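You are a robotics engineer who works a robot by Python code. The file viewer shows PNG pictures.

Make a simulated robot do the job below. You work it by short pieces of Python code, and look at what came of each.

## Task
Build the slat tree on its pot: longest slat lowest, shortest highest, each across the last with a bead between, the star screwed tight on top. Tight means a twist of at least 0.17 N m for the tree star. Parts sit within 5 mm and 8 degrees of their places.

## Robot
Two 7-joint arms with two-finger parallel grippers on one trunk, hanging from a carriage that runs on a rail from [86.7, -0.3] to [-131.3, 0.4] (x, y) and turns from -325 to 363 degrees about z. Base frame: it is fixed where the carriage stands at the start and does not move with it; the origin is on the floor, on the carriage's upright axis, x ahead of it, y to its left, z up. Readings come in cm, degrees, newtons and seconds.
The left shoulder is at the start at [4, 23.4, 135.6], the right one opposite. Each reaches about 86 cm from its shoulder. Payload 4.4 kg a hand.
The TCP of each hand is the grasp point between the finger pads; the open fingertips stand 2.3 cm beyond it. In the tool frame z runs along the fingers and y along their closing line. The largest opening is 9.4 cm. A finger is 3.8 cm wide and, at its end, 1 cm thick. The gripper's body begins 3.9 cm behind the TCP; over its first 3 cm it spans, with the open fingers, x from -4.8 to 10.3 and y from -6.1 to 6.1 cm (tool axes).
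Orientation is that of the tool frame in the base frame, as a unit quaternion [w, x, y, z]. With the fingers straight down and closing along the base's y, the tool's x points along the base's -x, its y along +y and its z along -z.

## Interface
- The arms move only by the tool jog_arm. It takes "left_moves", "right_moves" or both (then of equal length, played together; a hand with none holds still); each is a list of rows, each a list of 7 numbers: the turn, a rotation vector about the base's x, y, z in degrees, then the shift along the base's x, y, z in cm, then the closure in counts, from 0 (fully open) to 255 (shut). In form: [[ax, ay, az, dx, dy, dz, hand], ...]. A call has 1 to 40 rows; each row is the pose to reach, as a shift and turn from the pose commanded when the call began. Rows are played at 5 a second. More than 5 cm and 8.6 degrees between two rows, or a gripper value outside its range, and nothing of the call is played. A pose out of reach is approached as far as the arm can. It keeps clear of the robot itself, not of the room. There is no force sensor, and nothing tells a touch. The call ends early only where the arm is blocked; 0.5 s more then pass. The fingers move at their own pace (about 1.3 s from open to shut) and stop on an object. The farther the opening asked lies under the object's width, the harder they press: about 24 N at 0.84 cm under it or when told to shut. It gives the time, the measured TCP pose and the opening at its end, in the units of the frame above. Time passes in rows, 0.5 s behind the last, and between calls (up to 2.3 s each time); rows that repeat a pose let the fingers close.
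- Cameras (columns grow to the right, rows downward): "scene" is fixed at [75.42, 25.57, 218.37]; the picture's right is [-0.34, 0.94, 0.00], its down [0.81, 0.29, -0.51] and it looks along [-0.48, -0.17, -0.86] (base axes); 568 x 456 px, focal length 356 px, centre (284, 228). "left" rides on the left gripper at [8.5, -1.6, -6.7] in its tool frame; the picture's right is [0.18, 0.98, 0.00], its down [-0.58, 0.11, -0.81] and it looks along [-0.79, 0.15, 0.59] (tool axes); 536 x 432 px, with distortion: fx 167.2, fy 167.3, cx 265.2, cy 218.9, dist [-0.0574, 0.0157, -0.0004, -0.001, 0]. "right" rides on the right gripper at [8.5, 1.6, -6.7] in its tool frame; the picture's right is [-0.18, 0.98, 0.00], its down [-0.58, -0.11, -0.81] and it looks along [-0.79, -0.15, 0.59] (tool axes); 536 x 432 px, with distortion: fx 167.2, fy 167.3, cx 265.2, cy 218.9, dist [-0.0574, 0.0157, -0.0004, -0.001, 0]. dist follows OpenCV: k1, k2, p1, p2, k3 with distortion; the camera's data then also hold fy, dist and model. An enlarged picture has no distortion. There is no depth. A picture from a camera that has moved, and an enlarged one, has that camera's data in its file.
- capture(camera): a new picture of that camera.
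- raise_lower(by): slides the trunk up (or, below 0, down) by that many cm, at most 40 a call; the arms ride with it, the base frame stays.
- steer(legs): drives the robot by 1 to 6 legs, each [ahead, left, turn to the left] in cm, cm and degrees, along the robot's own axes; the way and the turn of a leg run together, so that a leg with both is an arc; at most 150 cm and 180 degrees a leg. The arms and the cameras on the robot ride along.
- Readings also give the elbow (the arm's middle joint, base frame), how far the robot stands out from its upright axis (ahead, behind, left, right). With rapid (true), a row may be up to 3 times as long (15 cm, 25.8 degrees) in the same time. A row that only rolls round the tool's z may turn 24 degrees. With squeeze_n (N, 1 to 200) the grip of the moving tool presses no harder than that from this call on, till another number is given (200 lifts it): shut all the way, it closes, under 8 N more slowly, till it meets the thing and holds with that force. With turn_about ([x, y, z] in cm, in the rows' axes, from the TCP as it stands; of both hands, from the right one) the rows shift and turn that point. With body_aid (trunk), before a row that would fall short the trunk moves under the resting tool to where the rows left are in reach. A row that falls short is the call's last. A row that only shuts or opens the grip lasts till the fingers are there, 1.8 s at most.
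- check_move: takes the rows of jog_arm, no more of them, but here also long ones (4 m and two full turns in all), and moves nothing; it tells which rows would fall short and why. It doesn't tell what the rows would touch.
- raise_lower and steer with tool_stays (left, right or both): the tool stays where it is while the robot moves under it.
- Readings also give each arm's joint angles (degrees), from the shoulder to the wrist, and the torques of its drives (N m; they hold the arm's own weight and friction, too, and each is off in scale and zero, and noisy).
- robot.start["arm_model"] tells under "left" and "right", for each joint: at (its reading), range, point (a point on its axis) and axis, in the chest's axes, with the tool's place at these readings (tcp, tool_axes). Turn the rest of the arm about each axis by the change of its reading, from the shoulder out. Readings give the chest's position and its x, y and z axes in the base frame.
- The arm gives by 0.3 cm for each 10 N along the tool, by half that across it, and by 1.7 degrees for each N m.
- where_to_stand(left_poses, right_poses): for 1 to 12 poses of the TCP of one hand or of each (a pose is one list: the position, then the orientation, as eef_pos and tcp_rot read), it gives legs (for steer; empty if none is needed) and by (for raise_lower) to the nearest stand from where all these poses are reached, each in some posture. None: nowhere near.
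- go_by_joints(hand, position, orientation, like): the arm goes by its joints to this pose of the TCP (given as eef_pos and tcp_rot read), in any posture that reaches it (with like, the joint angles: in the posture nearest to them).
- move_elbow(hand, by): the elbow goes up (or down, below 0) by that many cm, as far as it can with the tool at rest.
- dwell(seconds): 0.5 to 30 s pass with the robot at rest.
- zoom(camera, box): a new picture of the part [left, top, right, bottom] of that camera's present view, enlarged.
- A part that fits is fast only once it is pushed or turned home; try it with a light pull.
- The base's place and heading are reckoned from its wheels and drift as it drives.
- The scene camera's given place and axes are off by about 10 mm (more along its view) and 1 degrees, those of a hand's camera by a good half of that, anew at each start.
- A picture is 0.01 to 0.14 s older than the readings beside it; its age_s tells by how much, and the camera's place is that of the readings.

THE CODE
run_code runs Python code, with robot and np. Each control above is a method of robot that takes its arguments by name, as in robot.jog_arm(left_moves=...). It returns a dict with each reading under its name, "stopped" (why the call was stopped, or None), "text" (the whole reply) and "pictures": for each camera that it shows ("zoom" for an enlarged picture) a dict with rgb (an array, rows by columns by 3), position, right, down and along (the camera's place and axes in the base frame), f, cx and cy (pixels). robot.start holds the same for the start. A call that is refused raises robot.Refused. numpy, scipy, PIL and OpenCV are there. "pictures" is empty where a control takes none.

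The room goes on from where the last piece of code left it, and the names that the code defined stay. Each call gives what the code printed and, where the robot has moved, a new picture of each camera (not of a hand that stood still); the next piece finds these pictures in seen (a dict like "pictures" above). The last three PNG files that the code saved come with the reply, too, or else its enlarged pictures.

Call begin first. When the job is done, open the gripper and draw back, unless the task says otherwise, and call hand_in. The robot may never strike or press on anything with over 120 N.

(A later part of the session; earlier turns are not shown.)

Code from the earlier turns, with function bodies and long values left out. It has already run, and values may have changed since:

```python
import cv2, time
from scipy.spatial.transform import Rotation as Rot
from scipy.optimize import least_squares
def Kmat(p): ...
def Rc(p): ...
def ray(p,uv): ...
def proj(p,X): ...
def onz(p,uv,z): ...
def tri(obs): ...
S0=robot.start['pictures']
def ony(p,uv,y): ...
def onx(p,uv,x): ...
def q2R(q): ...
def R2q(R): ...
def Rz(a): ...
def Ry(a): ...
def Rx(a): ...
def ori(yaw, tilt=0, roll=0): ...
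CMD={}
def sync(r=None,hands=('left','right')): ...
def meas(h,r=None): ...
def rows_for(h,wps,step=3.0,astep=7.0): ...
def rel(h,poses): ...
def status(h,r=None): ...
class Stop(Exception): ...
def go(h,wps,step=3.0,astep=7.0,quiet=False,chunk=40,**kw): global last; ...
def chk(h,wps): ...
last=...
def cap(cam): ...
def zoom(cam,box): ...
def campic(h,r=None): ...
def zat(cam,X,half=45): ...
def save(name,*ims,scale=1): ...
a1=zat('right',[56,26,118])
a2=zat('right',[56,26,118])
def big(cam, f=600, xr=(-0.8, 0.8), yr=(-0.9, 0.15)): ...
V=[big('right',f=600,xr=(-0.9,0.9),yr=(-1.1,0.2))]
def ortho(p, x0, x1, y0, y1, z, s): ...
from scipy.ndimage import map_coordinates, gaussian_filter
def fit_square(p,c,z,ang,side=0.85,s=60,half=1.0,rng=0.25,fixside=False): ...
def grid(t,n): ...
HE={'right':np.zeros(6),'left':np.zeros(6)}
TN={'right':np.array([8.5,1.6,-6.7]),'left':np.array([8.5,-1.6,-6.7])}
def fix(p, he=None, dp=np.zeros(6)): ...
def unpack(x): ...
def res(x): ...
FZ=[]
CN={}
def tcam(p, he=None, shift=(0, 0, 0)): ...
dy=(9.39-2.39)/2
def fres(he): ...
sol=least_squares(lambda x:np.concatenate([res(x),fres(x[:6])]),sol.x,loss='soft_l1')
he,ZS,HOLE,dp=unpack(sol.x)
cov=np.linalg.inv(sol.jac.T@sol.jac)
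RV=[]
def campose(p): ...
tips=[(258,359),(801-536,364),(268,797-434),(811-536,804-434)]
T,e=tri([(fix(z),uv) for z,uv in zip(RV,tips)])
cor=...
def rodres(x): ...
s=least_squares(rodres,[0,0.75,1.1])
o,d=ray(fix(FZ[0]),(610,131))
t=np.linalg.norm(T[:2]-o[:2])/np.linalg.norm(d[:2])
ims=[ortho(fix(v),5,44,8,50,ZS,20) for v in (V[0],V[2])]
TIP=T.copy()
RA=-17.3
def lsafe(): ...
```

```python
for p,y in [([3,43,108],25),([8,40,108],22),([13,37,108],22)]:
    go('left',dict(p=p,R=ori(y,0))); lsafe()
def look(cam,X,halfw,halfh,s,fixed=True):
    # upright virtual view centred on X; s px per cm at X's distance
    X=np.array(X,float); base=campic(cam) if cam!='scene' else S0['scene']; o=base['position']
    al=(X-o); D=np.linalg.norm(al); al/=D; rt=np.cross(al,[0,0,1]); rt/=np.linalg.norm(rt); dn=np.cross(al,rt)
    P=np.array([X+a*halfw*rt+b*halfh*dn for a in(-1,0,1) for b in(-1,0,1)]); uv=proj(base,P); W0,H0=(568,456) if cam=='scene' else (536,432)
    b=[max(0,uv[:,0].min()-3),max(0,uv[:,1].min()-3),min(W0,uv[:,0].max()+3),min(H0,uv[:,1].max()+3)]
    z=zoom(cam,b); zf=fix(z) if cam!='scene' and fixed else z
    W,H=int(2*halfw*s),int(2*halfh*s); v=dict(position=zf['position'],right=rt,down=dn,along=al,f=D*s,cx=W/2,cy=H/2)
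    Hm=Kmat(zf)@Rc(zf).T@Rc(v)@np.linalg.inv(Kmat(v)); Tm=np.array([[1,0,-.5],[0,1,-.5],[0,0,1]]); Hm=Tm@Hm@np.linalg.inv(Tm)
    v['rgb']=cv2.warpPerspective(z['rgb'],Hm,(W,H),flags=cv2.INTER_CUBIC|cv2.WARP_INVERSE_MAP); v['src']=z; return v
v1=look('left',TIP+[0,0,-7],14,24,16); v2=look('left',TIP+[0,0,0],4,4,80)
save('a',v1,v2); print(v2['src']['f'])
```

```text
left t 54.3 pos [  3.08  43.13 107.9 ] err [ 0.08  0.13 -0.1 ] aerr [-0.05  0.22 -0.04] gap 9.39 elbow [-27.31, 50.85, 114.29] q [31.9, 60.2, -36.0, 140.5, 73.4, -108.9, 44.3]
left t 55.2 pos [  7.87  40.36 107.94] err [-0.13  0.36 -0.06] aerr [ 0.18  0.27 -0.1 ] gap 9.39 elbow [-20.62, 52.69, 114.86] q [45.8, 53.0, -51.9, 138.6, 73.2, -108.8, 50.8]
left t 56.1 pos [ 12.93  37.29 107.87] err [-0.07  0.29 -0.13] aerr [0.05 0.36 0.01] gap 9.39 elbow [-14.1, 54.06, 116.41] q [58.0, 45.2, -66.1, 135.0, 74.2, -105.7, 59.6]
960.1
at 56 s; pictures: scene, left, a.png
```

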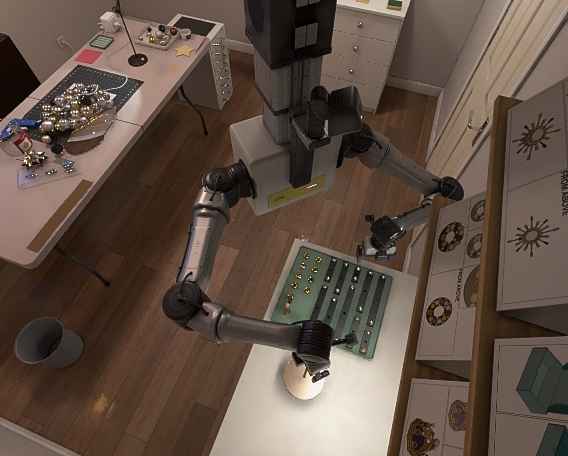

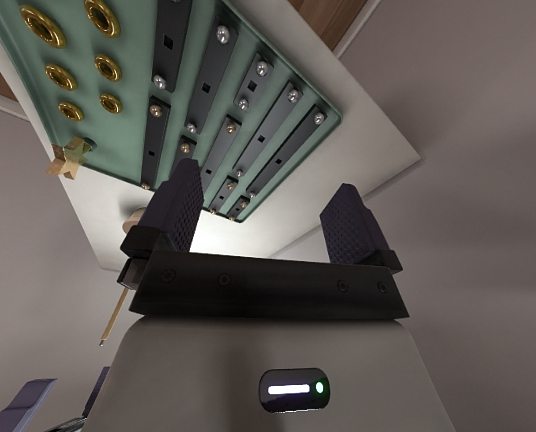

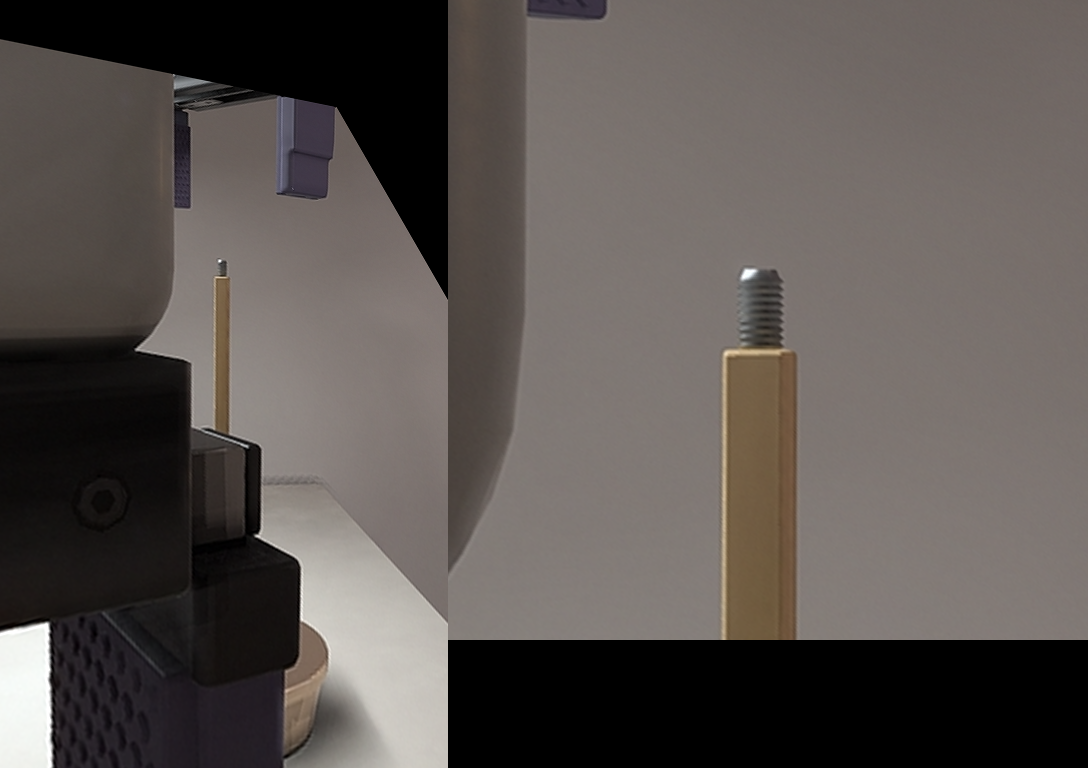

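```python
def bywrist(W,R): return dict(p=np.array(W,float)+16.2*R[:,2],R=R)
for W,y,t in [([9,40,124],10,-10),([4,43,124],-5,-20),([-1,46,124.5],-18,-30),([-6,48,125],-27,-38)]:
    go('left',bywrist(W,ori(y,t))); lsafe()
go('right',dict(p=[54,20,124],R=ori(20,0)))
go('right',dict(p=[50,8,122],R=ori(70,0)))
go('right',dict(p=[50,8,102],R=ori(70,0)))
v1=look('left',[54,18,105],22,22,18)
save('a',v1)
```

```text
left t 57.1 pos [ 11.59  40.53 107.98] err [-0.18  0.04 -0.07] aerr [ 0.17  0.23 -0.31] gap 9.39 elbow [-20.14, 54.69, 119.57] q [59.4, 55.6, -68.1, 137.6, 69.0, -92.3, 41.3]
left t 58.1 pos [  9.52  42.63 108.8 ] err [0.   0.11 0.02] aerr [ 0.26  0.05 -0.42] gap 9.39 elbow [-26.79, 53.4, 121.72] q [55.8, 67.0, -65.1, 139.8, 69.6, -76.4, 19.2]
left t 59.2 pos [  6.55  43.62 110.41] err [-0.15  0.12 -0.06] aerr [ 0.17 -0.18 -0.05] gap 9.39 elbow [-33.53, 50.88, 125.64] q [52.6, 78.8, -62.3, 139.9, 80.7, -59.4, -4.5]
left t 60.0 pos [  2.7   43.58 112.16] err [-0.19  0.11 -0.07] aerr [0.24 0.03 0.05] gap 9.39 elbow [-38.37, 47.93, 129.9] q [50.0, 90.2, -61.8, 139.8, 99.0, -48.1, -30.2]
right t 62.5 pos [ 54.04  20.09 123.98] err [ 0.04  0.09 -0.02] aerr [-0.15  0.21  0.39] gap 9.4 elbow [56.89, -11.93, 132.91] q [94.1, 46.9, -80.1, 101.5, -84.4, 102.1, -99.6]
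right t 64.5 pos [ 50.2    7.92 122.16] err [ 0.2  -0.08  0.16] aerr [0.03 0.16 0.37] gap 9.4 elbow [55.77, -23.46, 131.3] q [89.6, 65.2, -75.4, 124.6, -81.8, 101.7, -144.8]
right t 66.3 pos [ 49.98   7.89 101.99] err [-0.02 -0.11 -0.01] aerr [-0.03 -0.16  0.21] gap 9.4 elbow [54.95, -23.49, 124.3] q [72.3, 64.6, -90.1, 122.9, -105.4, 80.7, -145.3]
at 66 s; pictures: scene, right, left, a.png
```

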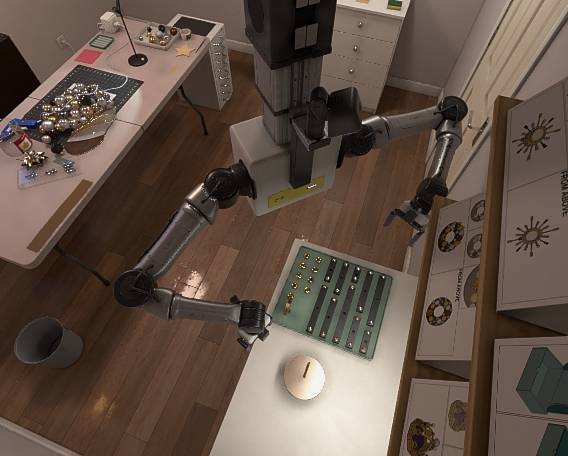

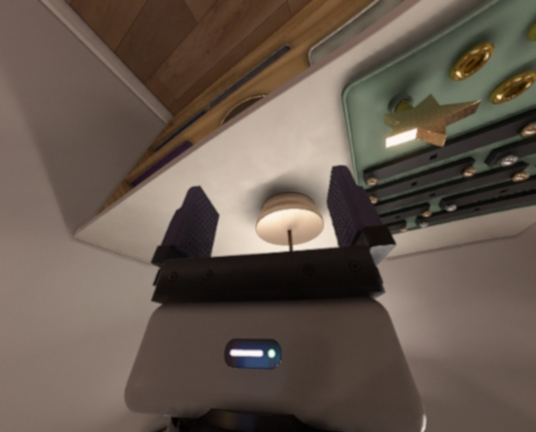

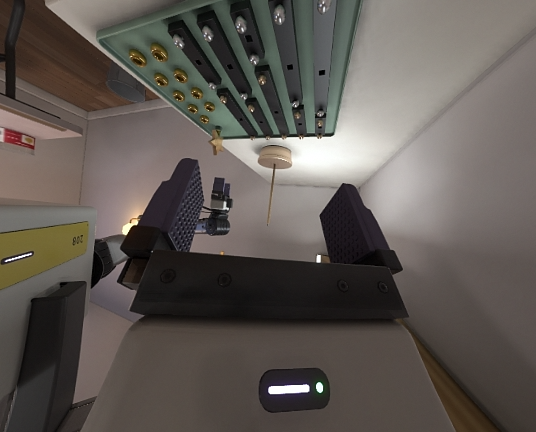

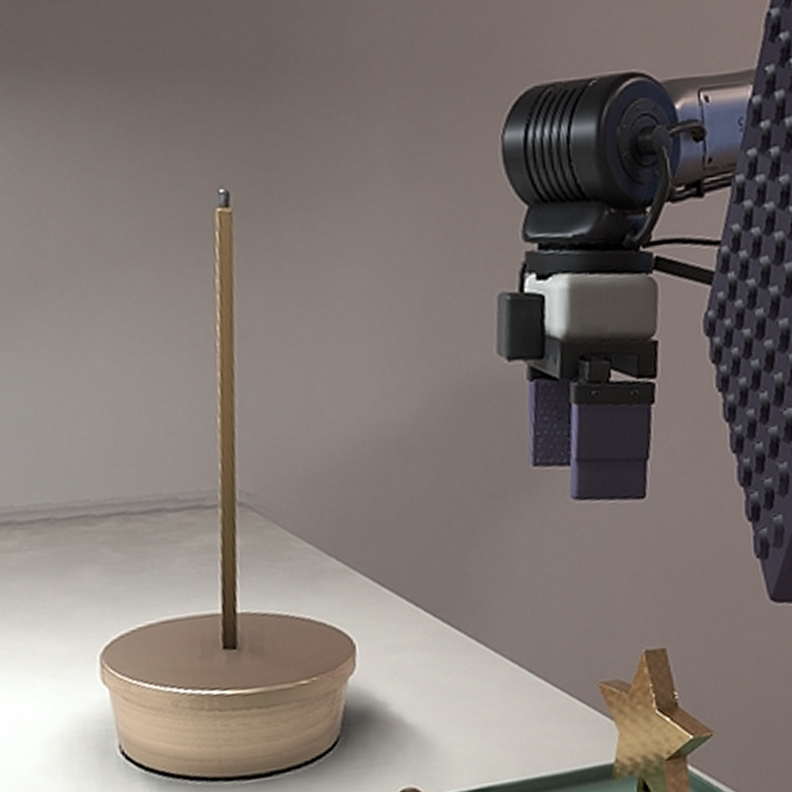

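```python
def slat_len(k,vi):
    c=HOLE[k]; out=[]
    for i in vi:
        f=fix(V[i]); im=ortho(f,c[0]-13,c[0]+13,c[1]-2,c[1]+2,ZS,20); out.append(im)
    return out
ims=[]
for k,i in [('G2',2),('S4',5),('S4',2),('G0',0),('S3',2),('G1',2),('S1',2),('G3',2),('S0',0),('G4',1),('S2',2)]:
    im=slat_len(k,[i])[0].copy(); cv2.putText(im,k,(5,15),0,0.5,(255,255,0),1)
    for t in range(-12,13): cv2.line(im,(0,int((13+t)*20)),(6 if t%5 else 14,int((13+t)*20)),(255,0,0),1)
    ims.append(im)
save('a',*ims,scale=1.5)
go('right',dict(p=[48,12,121],R=ori(50,0)))
go('right',dict(p=[32,26,112],R=ori(-1.4,0),g=150))
SA=-1.42
def u2(a): return np.array([np.cos(np.radians(a)),np.sin(np.radians(a)),0])
D=7.5; P=np.array([*HOLE['G2'],0])-D*u2(SA)
go('right',dict(p=P+[0,0,93],R=ori(SA,0),hold=2))
b=big('right',f=700,xr=(-0.5,0.5),yr=(-0.9,0.25)); f=fix(b)
X,h,sc,im=fit_square(f,[*HOLE['G2']],ZS,SA); print(X,h,HOLE['G2'])
save('b',b)
```

```text
right t 68.1 pos [ 48.05  12.08 121.19] err [0.05 0.08 0.19] aerr [-0.05  0.1   0.16] gap 9.4 elbow [56.66, -18.69, 131.21] q [91.9, 57.9, -79.5, 122.9, -82.4, 99.7, -119.2]
right t 70.1 pos [ 32.13  26.27 111.89] err [ 0.13  0.27 -0.11] aerr [-0.23  0.   -0.2 ] gap 3.92 elbow [53.46, 1.78, 126.48] q [83.6, 25.7, -86.3, 117.5, -94.5, 93.5, -41.6]
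right t 72.3 pos [21.51 34.29 93.09] err [-0.13 -0.05  0.09] aerr [-0.11  0.12  0.04] gap 3.92 elbow [44.07, 10.95, 115.22] q [67.3, 4.5, -99.0, 94.1, -113.4, 81.6, -40.2]
[29.27 34.16 87.32] 0.863966971634428 [29.13 34.15]
at 72 s; pictures: scene, right, a.png, b.png
```

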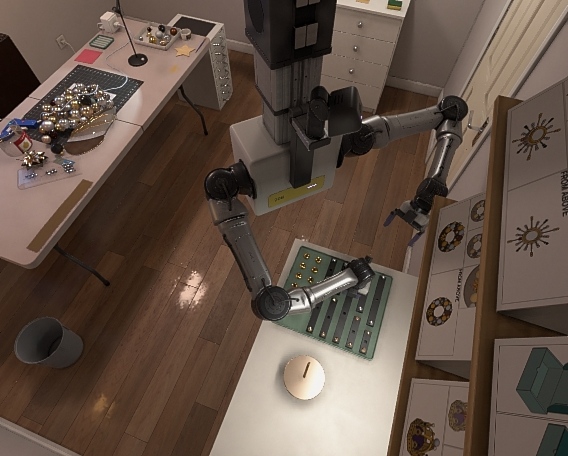

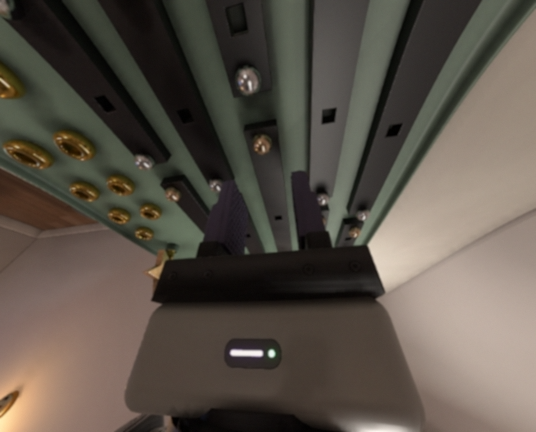

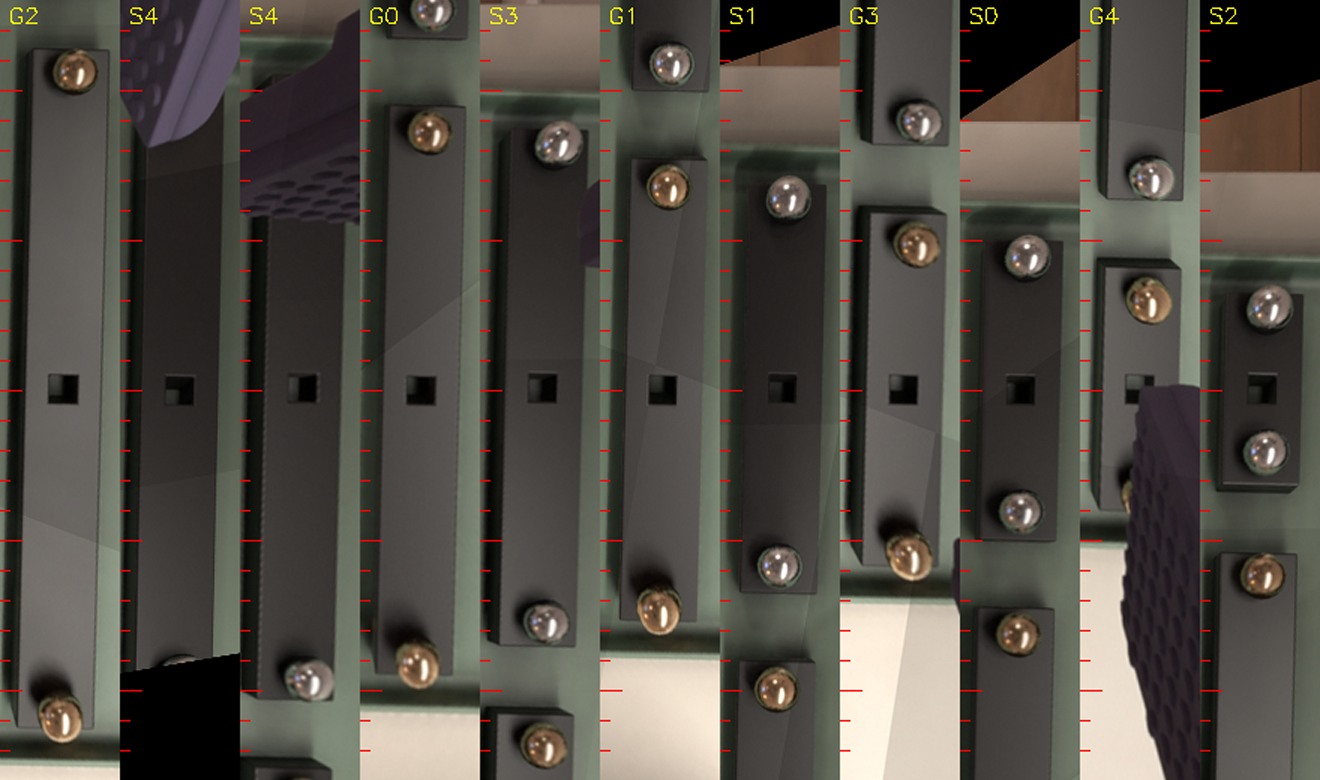

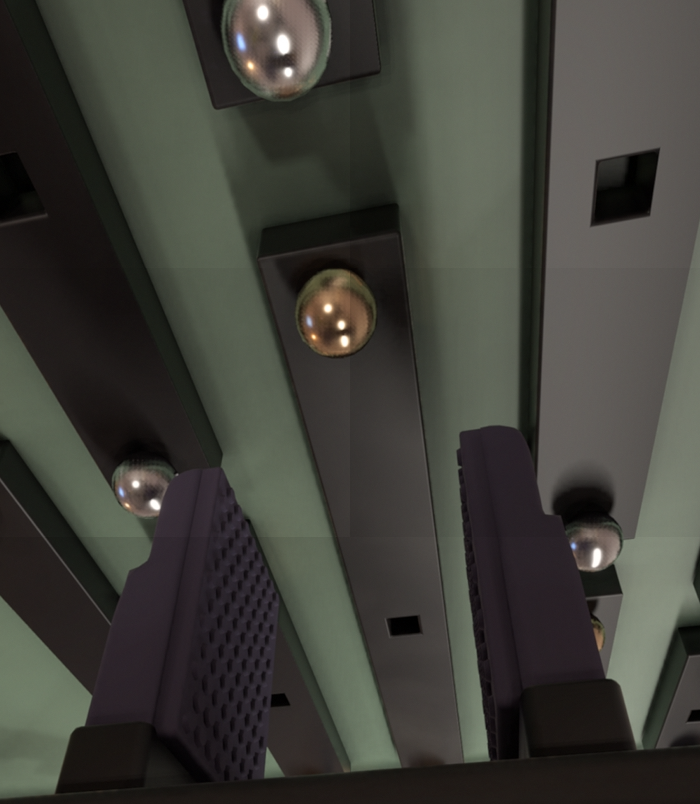

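```python
c1=onz(f,(259,258),ZS); c2=onz(f,(401,234),ZS); print(c1,c2,np.linalg.norm(c1-c2)); print(onx(f,(263,231),c1[0]),onx(f,(398,205),c2[0]))
ZP=88.9
go('right',dict(p=P+[0,0,ZP],hold=1),step=1.5)
b1=zoom('right',[220,160,310,260])
go('right',dict(g=255,hold=3))
b2=zoom('right',[220,160,310,260])
go('right',dict(p=P+[0,0,93],hold=1),step=1.5)
b3=zoom('right',[220,160,310,260])
save('a',b1,b2,b3)
```

```text
[17.88 33.17 87.32] [17.99 35.72 87.32] 2.5544186736929535
[17.88 33.15 86.27] [17.99 35.7  86.16]
right t 73.3 pos [21.58 34.34 89.07] err [-0.06  0.    0.17] aerr [-0.23  0.12  0.04] gap 3.92 elbow [42.54, 10.53, 113.47] q [64.2, 3.7, -101.3, 89.7, -116.0, 78.1, -42.0]
right t 74.6 pos [21.59 34.38 89.08] err [-0.05  0.04  0.18] aerr [-0.23  0.12  0.04] gap 2.46 elbow [42.58, 10.7, 113.26] q [64.3, 3.7, -101.3, 89.6, -116.0, 78.1, -42.0]
right t 75.7 pos [21.59 34.4  92.96] err [-0.05  0.06 -0.04] aerr [-0.23  0.12  0.04] gap 2.46 elbow [43.64, 10.75, 115.73] q [67.4, 4.4, -99.1, 93.8, -113.2, 81.5, -40.3]
at 76 s; pictures: scene, right, a.png
```

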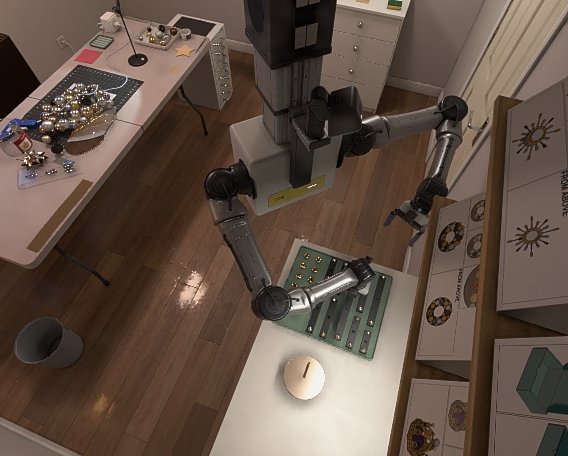

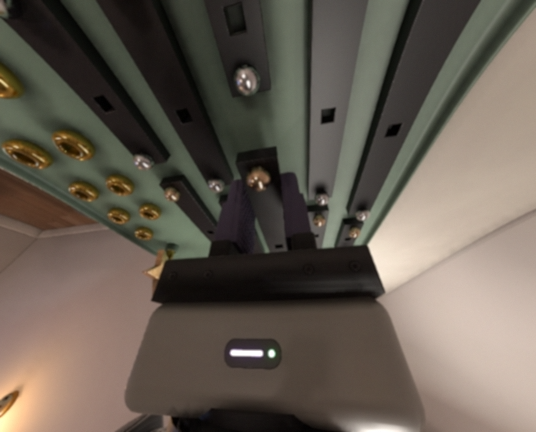

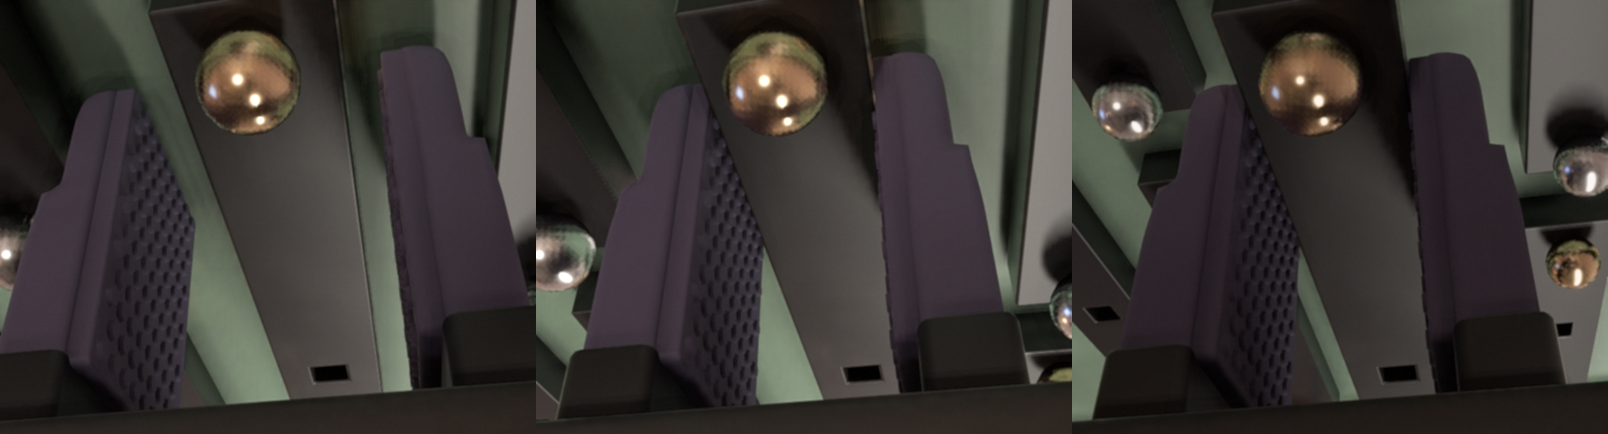

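```python
def holez(): return zoom('right',[225,185,315,257])
def tzoom(Xt,h='right'):
    p=campic(h); pp,R=meas(h); u=proj(p,pp+R@(np.array(Xt,float)-HE[h][:3])); return zoom(h,[u[0]-44,u[1]-36,u[0]+45,u[1]+36])
hz=tzoom([-D,0,1.65]); t=tcam(hz)
for zt in (1.5,1.65,1.8):
    X,h,sc,im=fit_square(t,[-D,0],zt,0,side=0.9,rng=0.5,half=1.4); print(X,h,sc)
im2=ortho(t,-10,-1,-2,2,1.65,60)
save('a',np.clip(im*2.,0,255).astype(np.uint8),np.clip(im2*2.,0,255).astype(np.uint8),hz)
# edge fit
def edges(t,zt,xs):
    out=[]
    for x in xs:
        im=ortho(t,x-.25,x+.25,-1.7,1.7,zt,100).astype(float); pr=gaussian_filter(im.mean(0),(1,0)); g=np.abs(np.gradient(pr,axis=0)).sum(1)
        a=np.argmax(g[20:70])+20; b=np.argmax(g[270:320])+270; out.append((x,-1.7+(a+.5)/100,-1.7+(b+.5)/100))
    return np.array(out)
print(edges(t,1.65,[-8.5,-7.5,-6.5,-5.5,-4.5,-3.5]))
go('right',[dict(p=[24,32,99]),dict(p=[30,26,110],R=ori(10,0)),dict(p=[34,20,121],R=ori(35,0))])
```

```text
[-7.29  0.09  1.5 ] 0.7999556130068248 4.1627207446292465
[-7.59  0.06  1.65] 0.8166339000357254 4.138714486995814
[-7.88  0.04  1.8 ] 0.8298701420560182 4.108107938531513
[[-8.5  -1.23  1.49]
 [-7.5  -1.24  1.49]
 [-6.5  -1.24  1.01]
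 [-5.5  -1.25  1.01]
 [-4.5  -1.25  1.03]
 [-3.5  -1.26  1.01]]
right t 78.9 pos [ 34.09  20.07 121.09] err [0.09 0.07 0.09] aerr [-0.22 -0.07  0.28] gap 2.46 elbow [55.37, -4.04, 131.73] q [91.9, 34.8, -79.3, 126.4, -81.6, 98.7, -77.7]
at 79 s; pictures: scene, right, a.png
```

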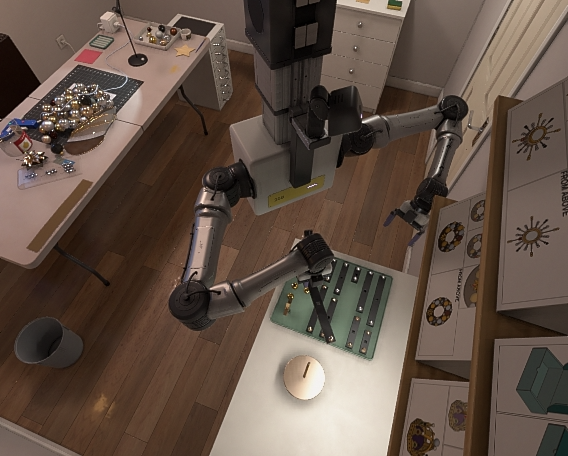

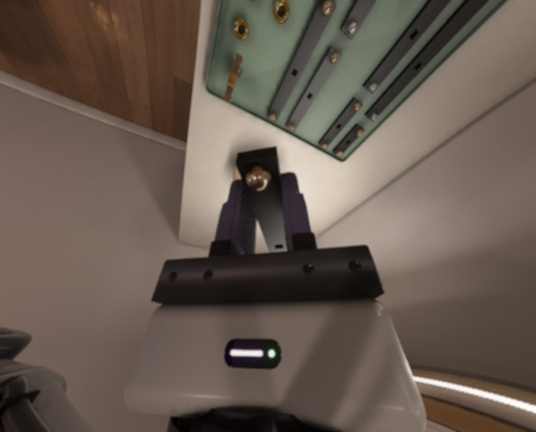

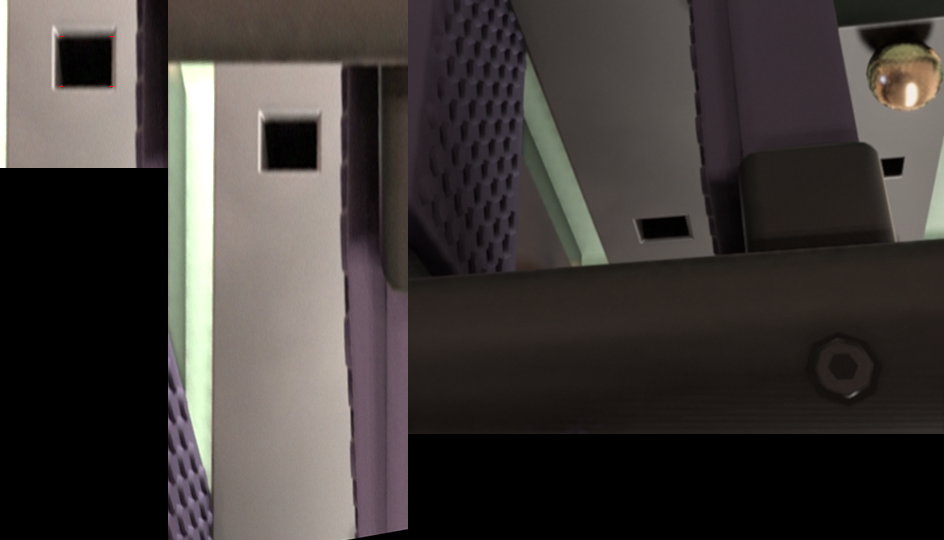

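```python
def pose_for(hole_t,yaw,ztop,xy=None):
    R=ori(yaw,0); xy=TIP[:2] if xy is None else xy
    return np.array([xy[0],xy[1],ztop])-R@np.array(hole_t),R
HT=[-7.6,0.03,1.63]; TH=1.1
p,R=pose_for(HT,RA+90,TIP[2]+TH+0.7)
go('right',[dict(p=p+[-3,-3,2.2],R=R),dict(p=p+[0,0,2]),dict(p=p,step=1,hold=2)])
def views(zc=None,hw=13,hh=5,s=45):
    zc=TIP[2] if zc is None else zc
    l=look('left',[TIP[0],TIP[1],zc],hw,hh,s); sc=zat('scene',TIP+[-0.3,-0.9,0],half=47)
    return l,sc
l,sc=views()
save('a',l); save('b',sc,scale=1.5)
```

```text
right t 81.4 pos [ 53.47  19.71 119.02] err [0.05 0.06 0.04] aerr [0.   0.   0.15] gap 2.46 elbow [57.11, -12.43, 129.6] q [86.6, 48.0, -77.9, 104.7, -89.8, 99.9, -151.1]
at 81 s; pictures: scene, right, a.png, b.png
```

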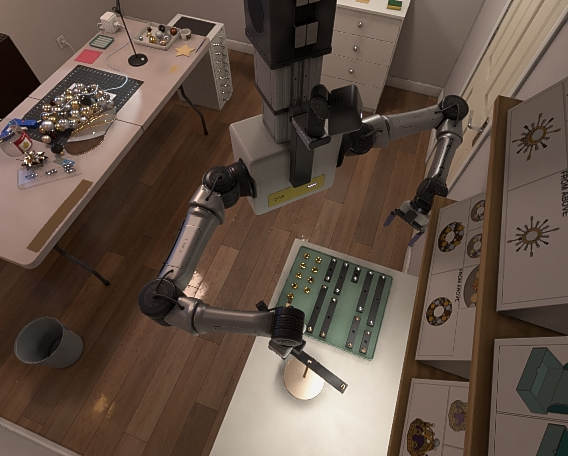

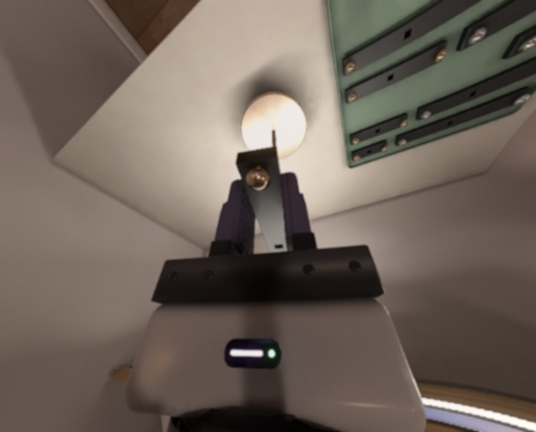

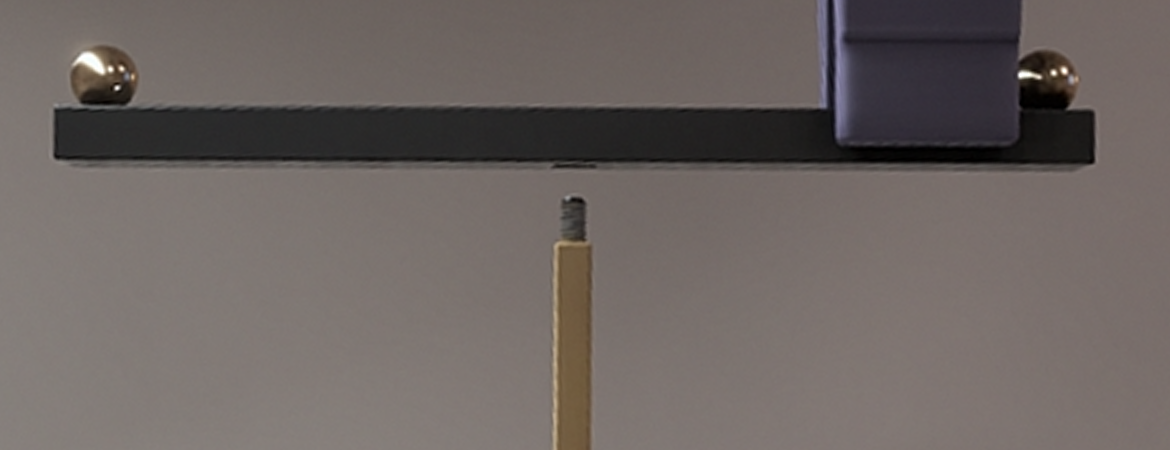

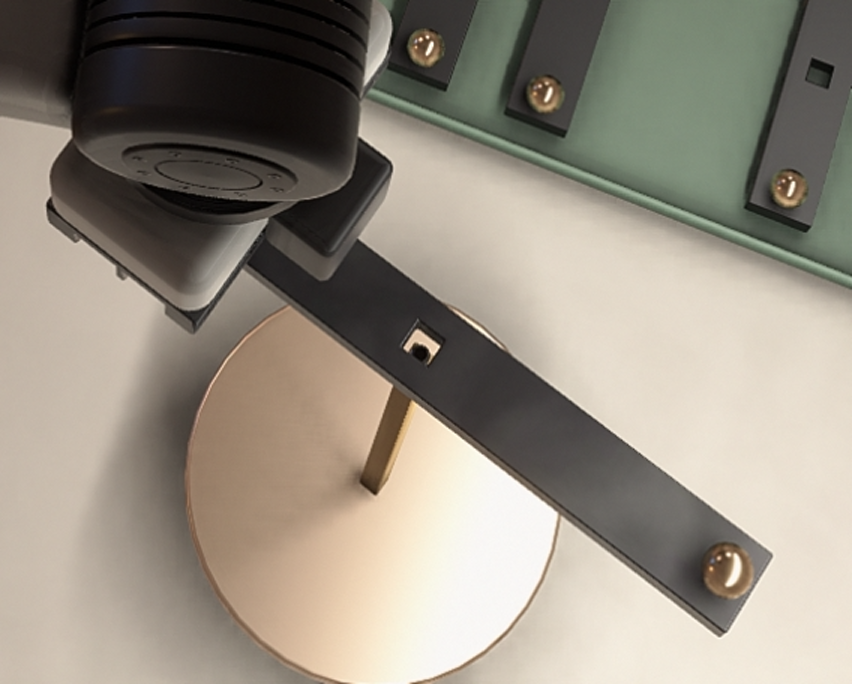

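```python
def dmove(d,**k): 
    k.setdefault('hold',1); k.setdefault('step',0.6); return go('right',dict(p=CMD['right'][0]+np.array(d,float),**k))
def crop(p,u,v,r,sc):
    M=np.array([[sc,0,r*sc-u*sc+(sc-1)/2],[0,sc,r*sc-v*sc+(sc-1)/2]],float); return cv2.warpAffine(p['rgb'],M,(int(2*r*sc),int(2*r*sc)),flags=cv2.INTER_CUBIC)
def gam(im,g=0.6): return (255*(im/255.)**g).astype(np.uint8)
SCOFF=None
def three(HT,zc=None):
    zc=TIP[2] if zc is None else zc
    l=look('left',[TIP[0],TIP[1],zc],3,3,70)
    sc=zat('scene',TIP+[-0.3,-0.9,0],half=47)
    u,v=proj(sc,[TIP[0]-0.25,TIP[1]-1.05,zc]); s=ortho(sc,TIP[0]-0.25-1.5,TIP[0]-0.25+1.5,TIP[1]-1.05-1.5,TIP[1]-1.05+1.5,TIP[2],140)
    hz=tzoom(HT); u,v=proj(tcam(hz),HT); o=crop(hz,u,v,70,3)
    return [gam(l['rgb'],.8),gam(s),gam(o)]
dmove([0,0,-1.5])
save('a',*three(HT))
```

```text
right t 82.5 pos [ 53.51  19.7  117.52] err [0.09 0.05 0.04] aerr [-0.07  0.09  0.15] gap 2.46 elbow [57.11, -12.26, 128.86] q [85.2, 48.1, -78.5, 105.0, -91.0, 98.6, -151.1]
at 83 s; pictures: scene, right, a.png
```

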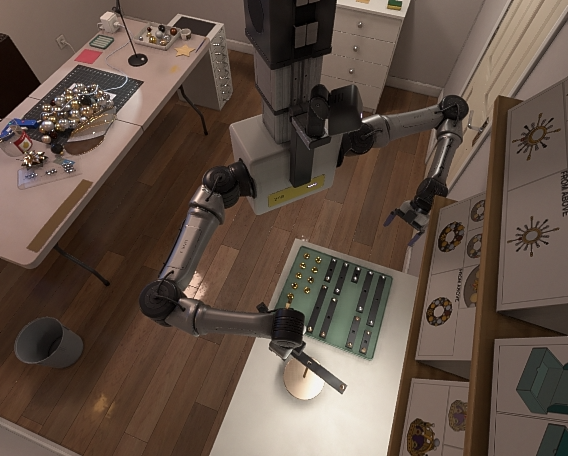

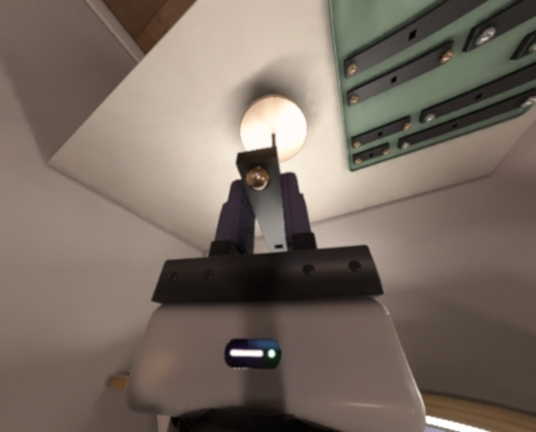

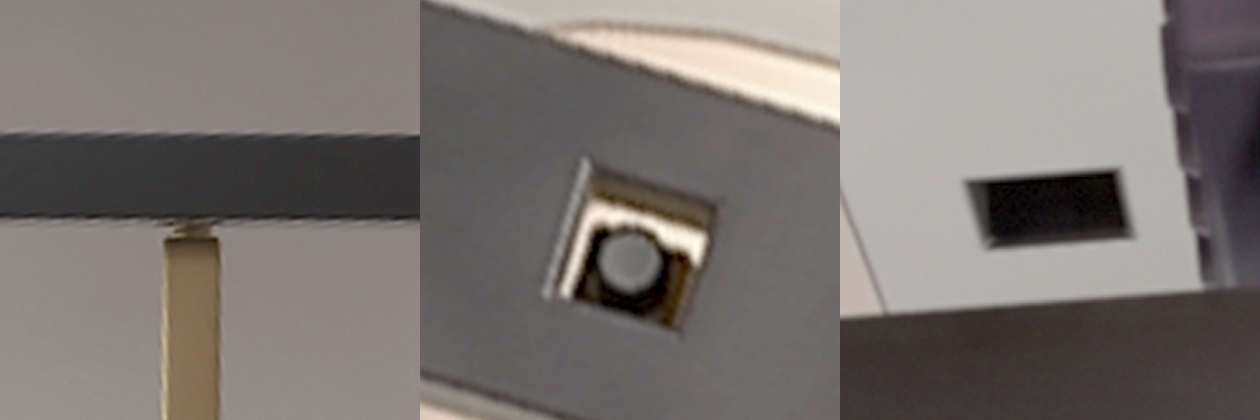

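```python
dmove([0,0,-1.2],step=0.3)
save('a',*three(HT)); save('b',look('left',TIP+[0,0,-1],13,4,45))
```

```text
right t 83.7 pos [ 53.34  19.65 116.39] err [-0.08 -0.    0.11] aerr [0.   0.   0.15] gap 2.46 elbow [57.01, -12.21, 128.54] q [84.1, 48.2, -78.9, 105.3, -92.1, 97.5, -151.0]
at 84 s; pictures: scene, right, a.png, b.png
```

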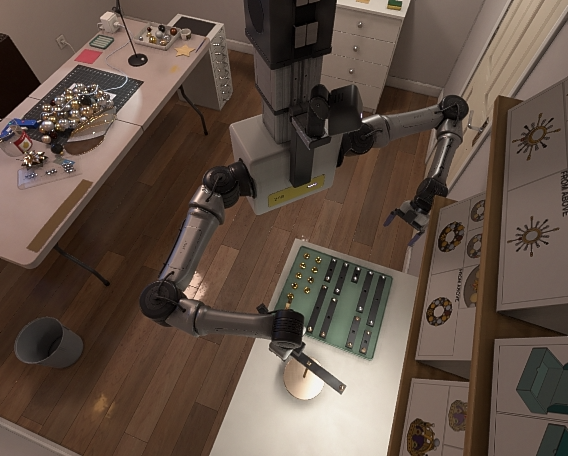

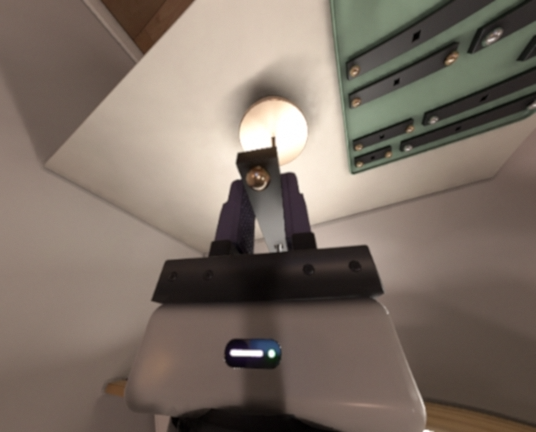

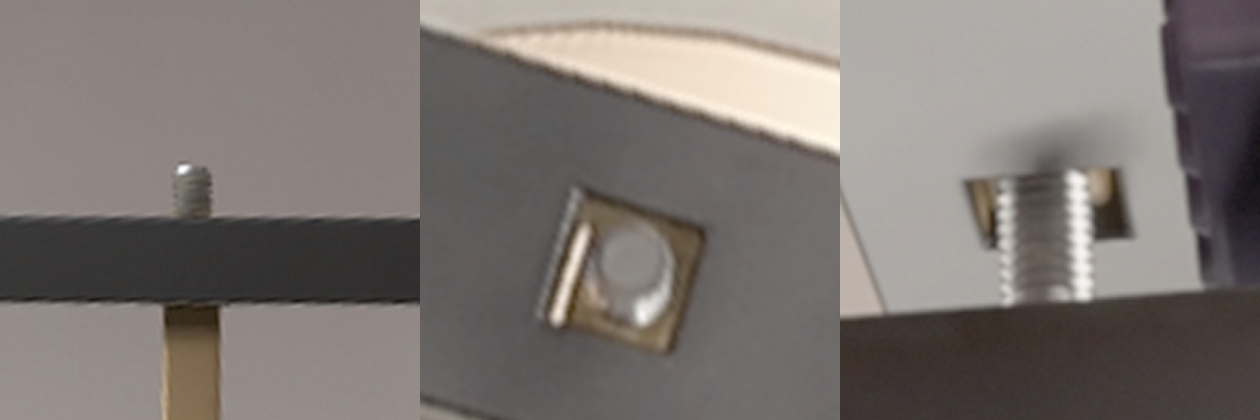

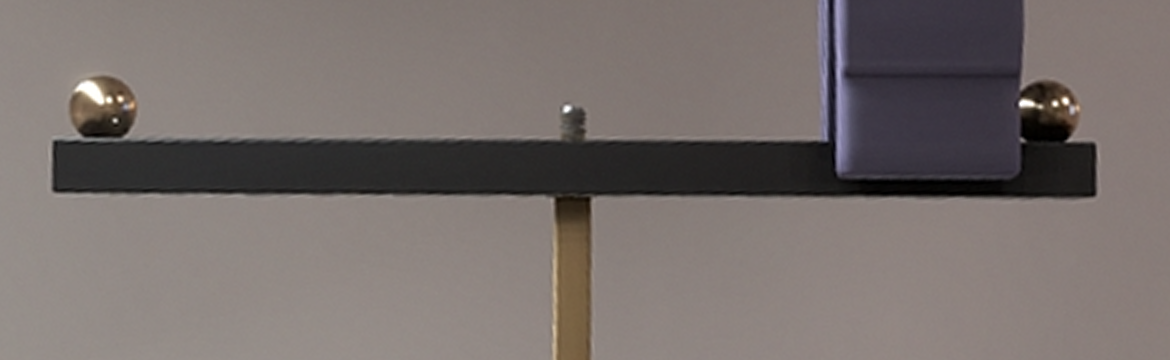

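```python
def rodz(v,uv):
    o,d=ray(v,uv); t=np.linalg.norm(TIP[:2]-o[:2])/np.linalg.norm(d[:2]); return o+d*t
print('left cam tip/foot',rodz(v1,(223.5,189)),rodz(v1,(230,647)))
ims=[]
for dz in (5,6,6):
    dmove([0,0.04 if not ims else 0,-dz],step=0.8)
    ims.append(look('left',[TIP[0],TIP[1],103],13,17,18)['rgb'])
save('a',*ims)
```

```text
left cam tip/foot [ 55.72  27.15 116.04] [55.73 27.17 91.33]
right t 85.4 pos [ 53.44  19.66 111.26] err [ 0.02 -0.03 -0.02] aerr [-0.07  0.09  0.15] gap 2.46 elbow [56.64, -13.03, 126.46] q [80.5, 48.5, -82.1, 105.1, -95.9, 92.4, -151.6]
right t 87.4 pos [ 53.46  19.65 105.14] err [ 0.04 -0.04 -0.14] aerr [-0.07  0.09  0.15] gap 2.46 elbow [56.48, -12.81, 123.69] q [75.0, 47.8, -84.5, 103.2, -101.0, 87.0, -152.4]
right t 89.4 pos [53.47 19.75 99.31] err [0.05 0.06 0.03] aerr [-0.07  0.09  0.15] gap 2.46 elbow [55.74, -12.15, 121.16] q [70.0, 46.3, -86.6, 99.8, -105.6, 81.6, -153.3]
at 89 s; pictures: scene, right, a.png
```

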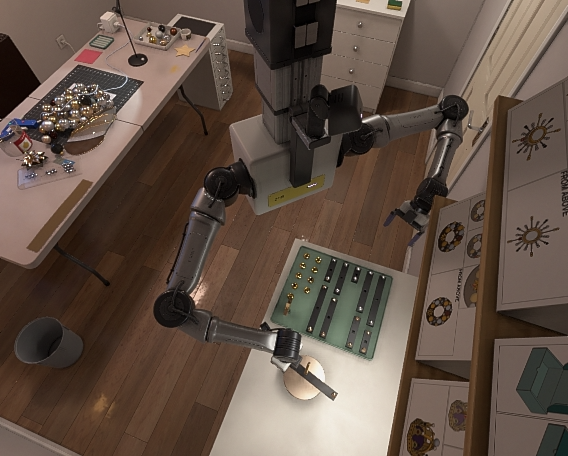

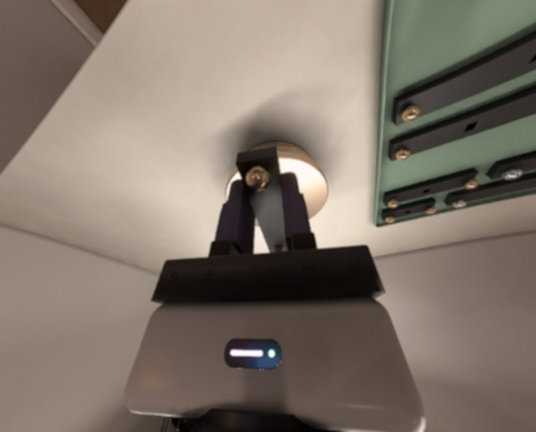

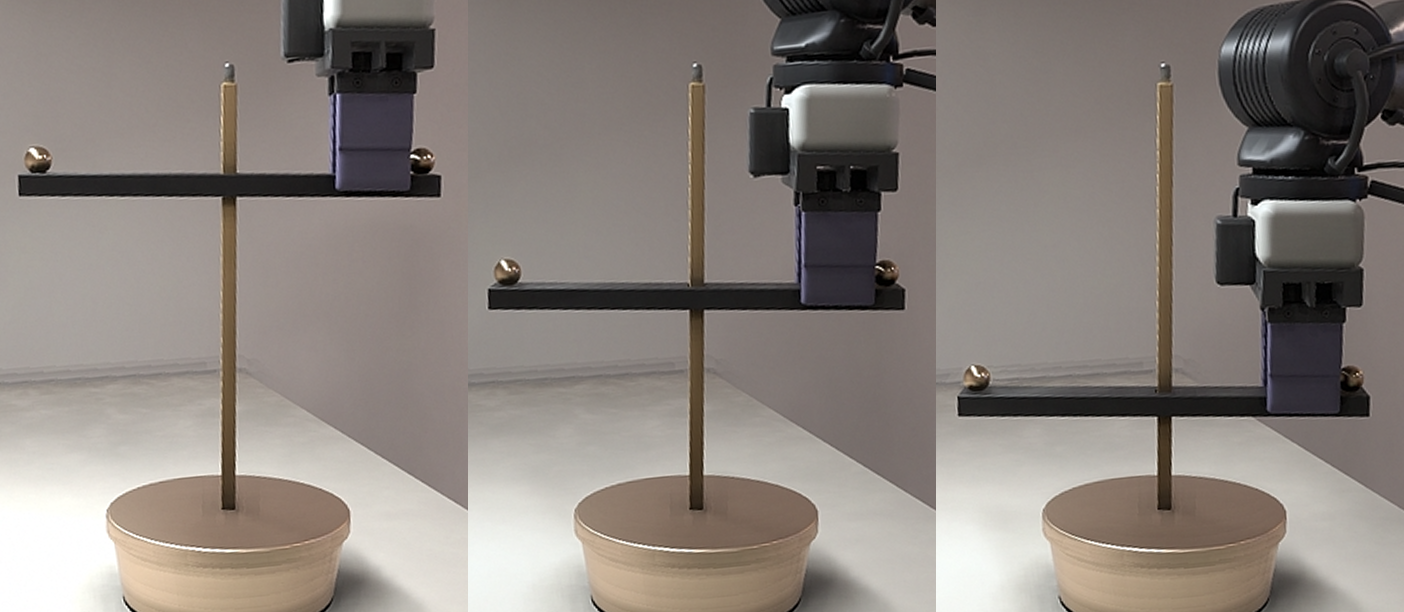

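```python
dmove([0,0,-4.7],step=0.8)
lv=look('left',[TIP[0],TIP[1],92],13,5,45); save('a',lv)
def rodoff(v,uv,off):
    o,d=ray(v,uv); t=(np.linalg.norm(TIP[:2]-o[:2])-off)/np.linalg.norm(d[:2]); return o+d*t
```

```text
right t 91.0 pos [53.41 19.75 94.72] err [-0.01  0.06  0.14] aerr [0.   0.   0.15] gap 2.46 elbow [55.25, -11.98, 119.16] q [66.2, 44.8, -88.1, 96.2, -108.6, 77.2, -154.4]
at 91 s; pictures: scene, right, a.png
```

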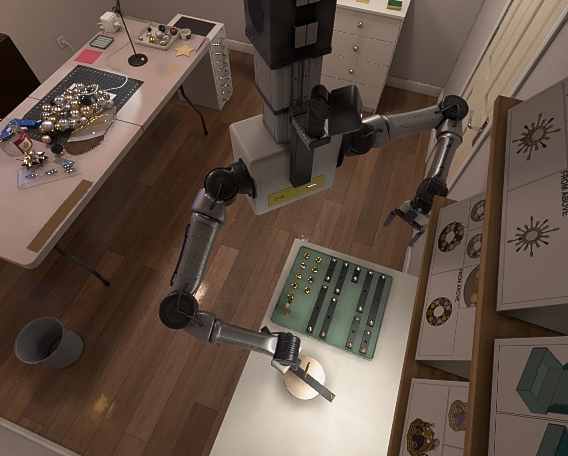

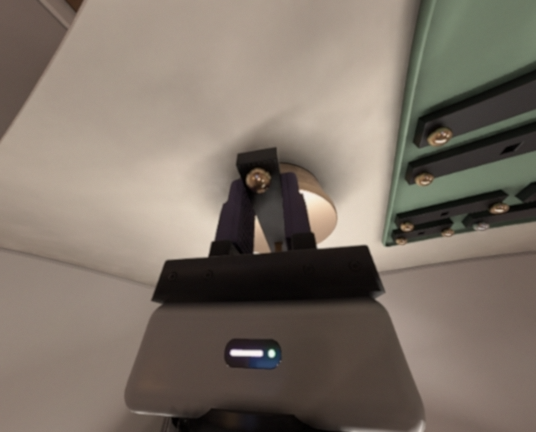

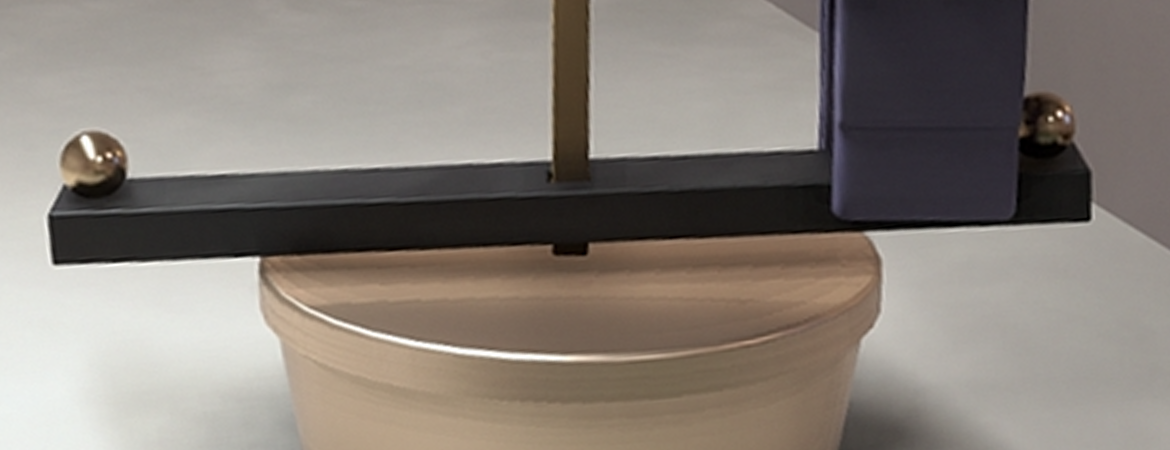

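```python
dmove([0,0,-0.55],step=0.3)
l1=look('left',[TIP[0],TIP[1],92],13,4,45)
go('right',dict(g=150,hold=2))
l2=look('left',[TIP[0],TIP[1],92],13,4,45)
dmove(np.array([0,0,5])-1.0*u2(RA+90),step=1.5)
go('right',dict(p=[49,14,108]))
l3=look('left',[TIP[0],TIP[1],92],13,4,45)
save('a',np.concatenate([l1['rgb'],l2['rgb'],l3['rgb']],0))
```

```text
right t 91.6 pos [53.43 19.65 94.13] err [ 0.01 -0.04  0.1 ] aerr [ 0.36 -0.3   0.21] gap 2.46 elbow [54.82, -11.97, 118.59] q [65.8, 44.7, -88.2, 95.9, -109.2, 76.4, -154.4]
right t 92.8 pos [53.52 19.64 94.03] err [ 0.1  -0.05  0.  ] aerr [-0.14 -0.39  0.21] gap 3.9 elbow [55.16, -11.87, 118.93] q [65.8, 44.5, -88.4, 95.7, -109.3, 76.7, -154.3]
right t 94.1 pos [53.22 18.85 99.1 ] err [0.1  0.11 0.07] aerr [-0.14 -0.39  0.21] gap 3.9 elbow [55.82, -13.31, 121.22] q [69.4, 47.7, -86.6, 102.0, -106.4, 81.5, -152.4]
right t 95.4 pos [ 49.17  14.22 108.05] err [0.17 0.22 0.05] aerr [-0.09 -0.07  0.15] gap 3.9 elbow [56.66, -17.86, 125.15] q [76.6, 55.7, -84.1, 119.1, -99.2, 89.2, -144.6]
at 95 s; pictures: scene, right, a.png
```

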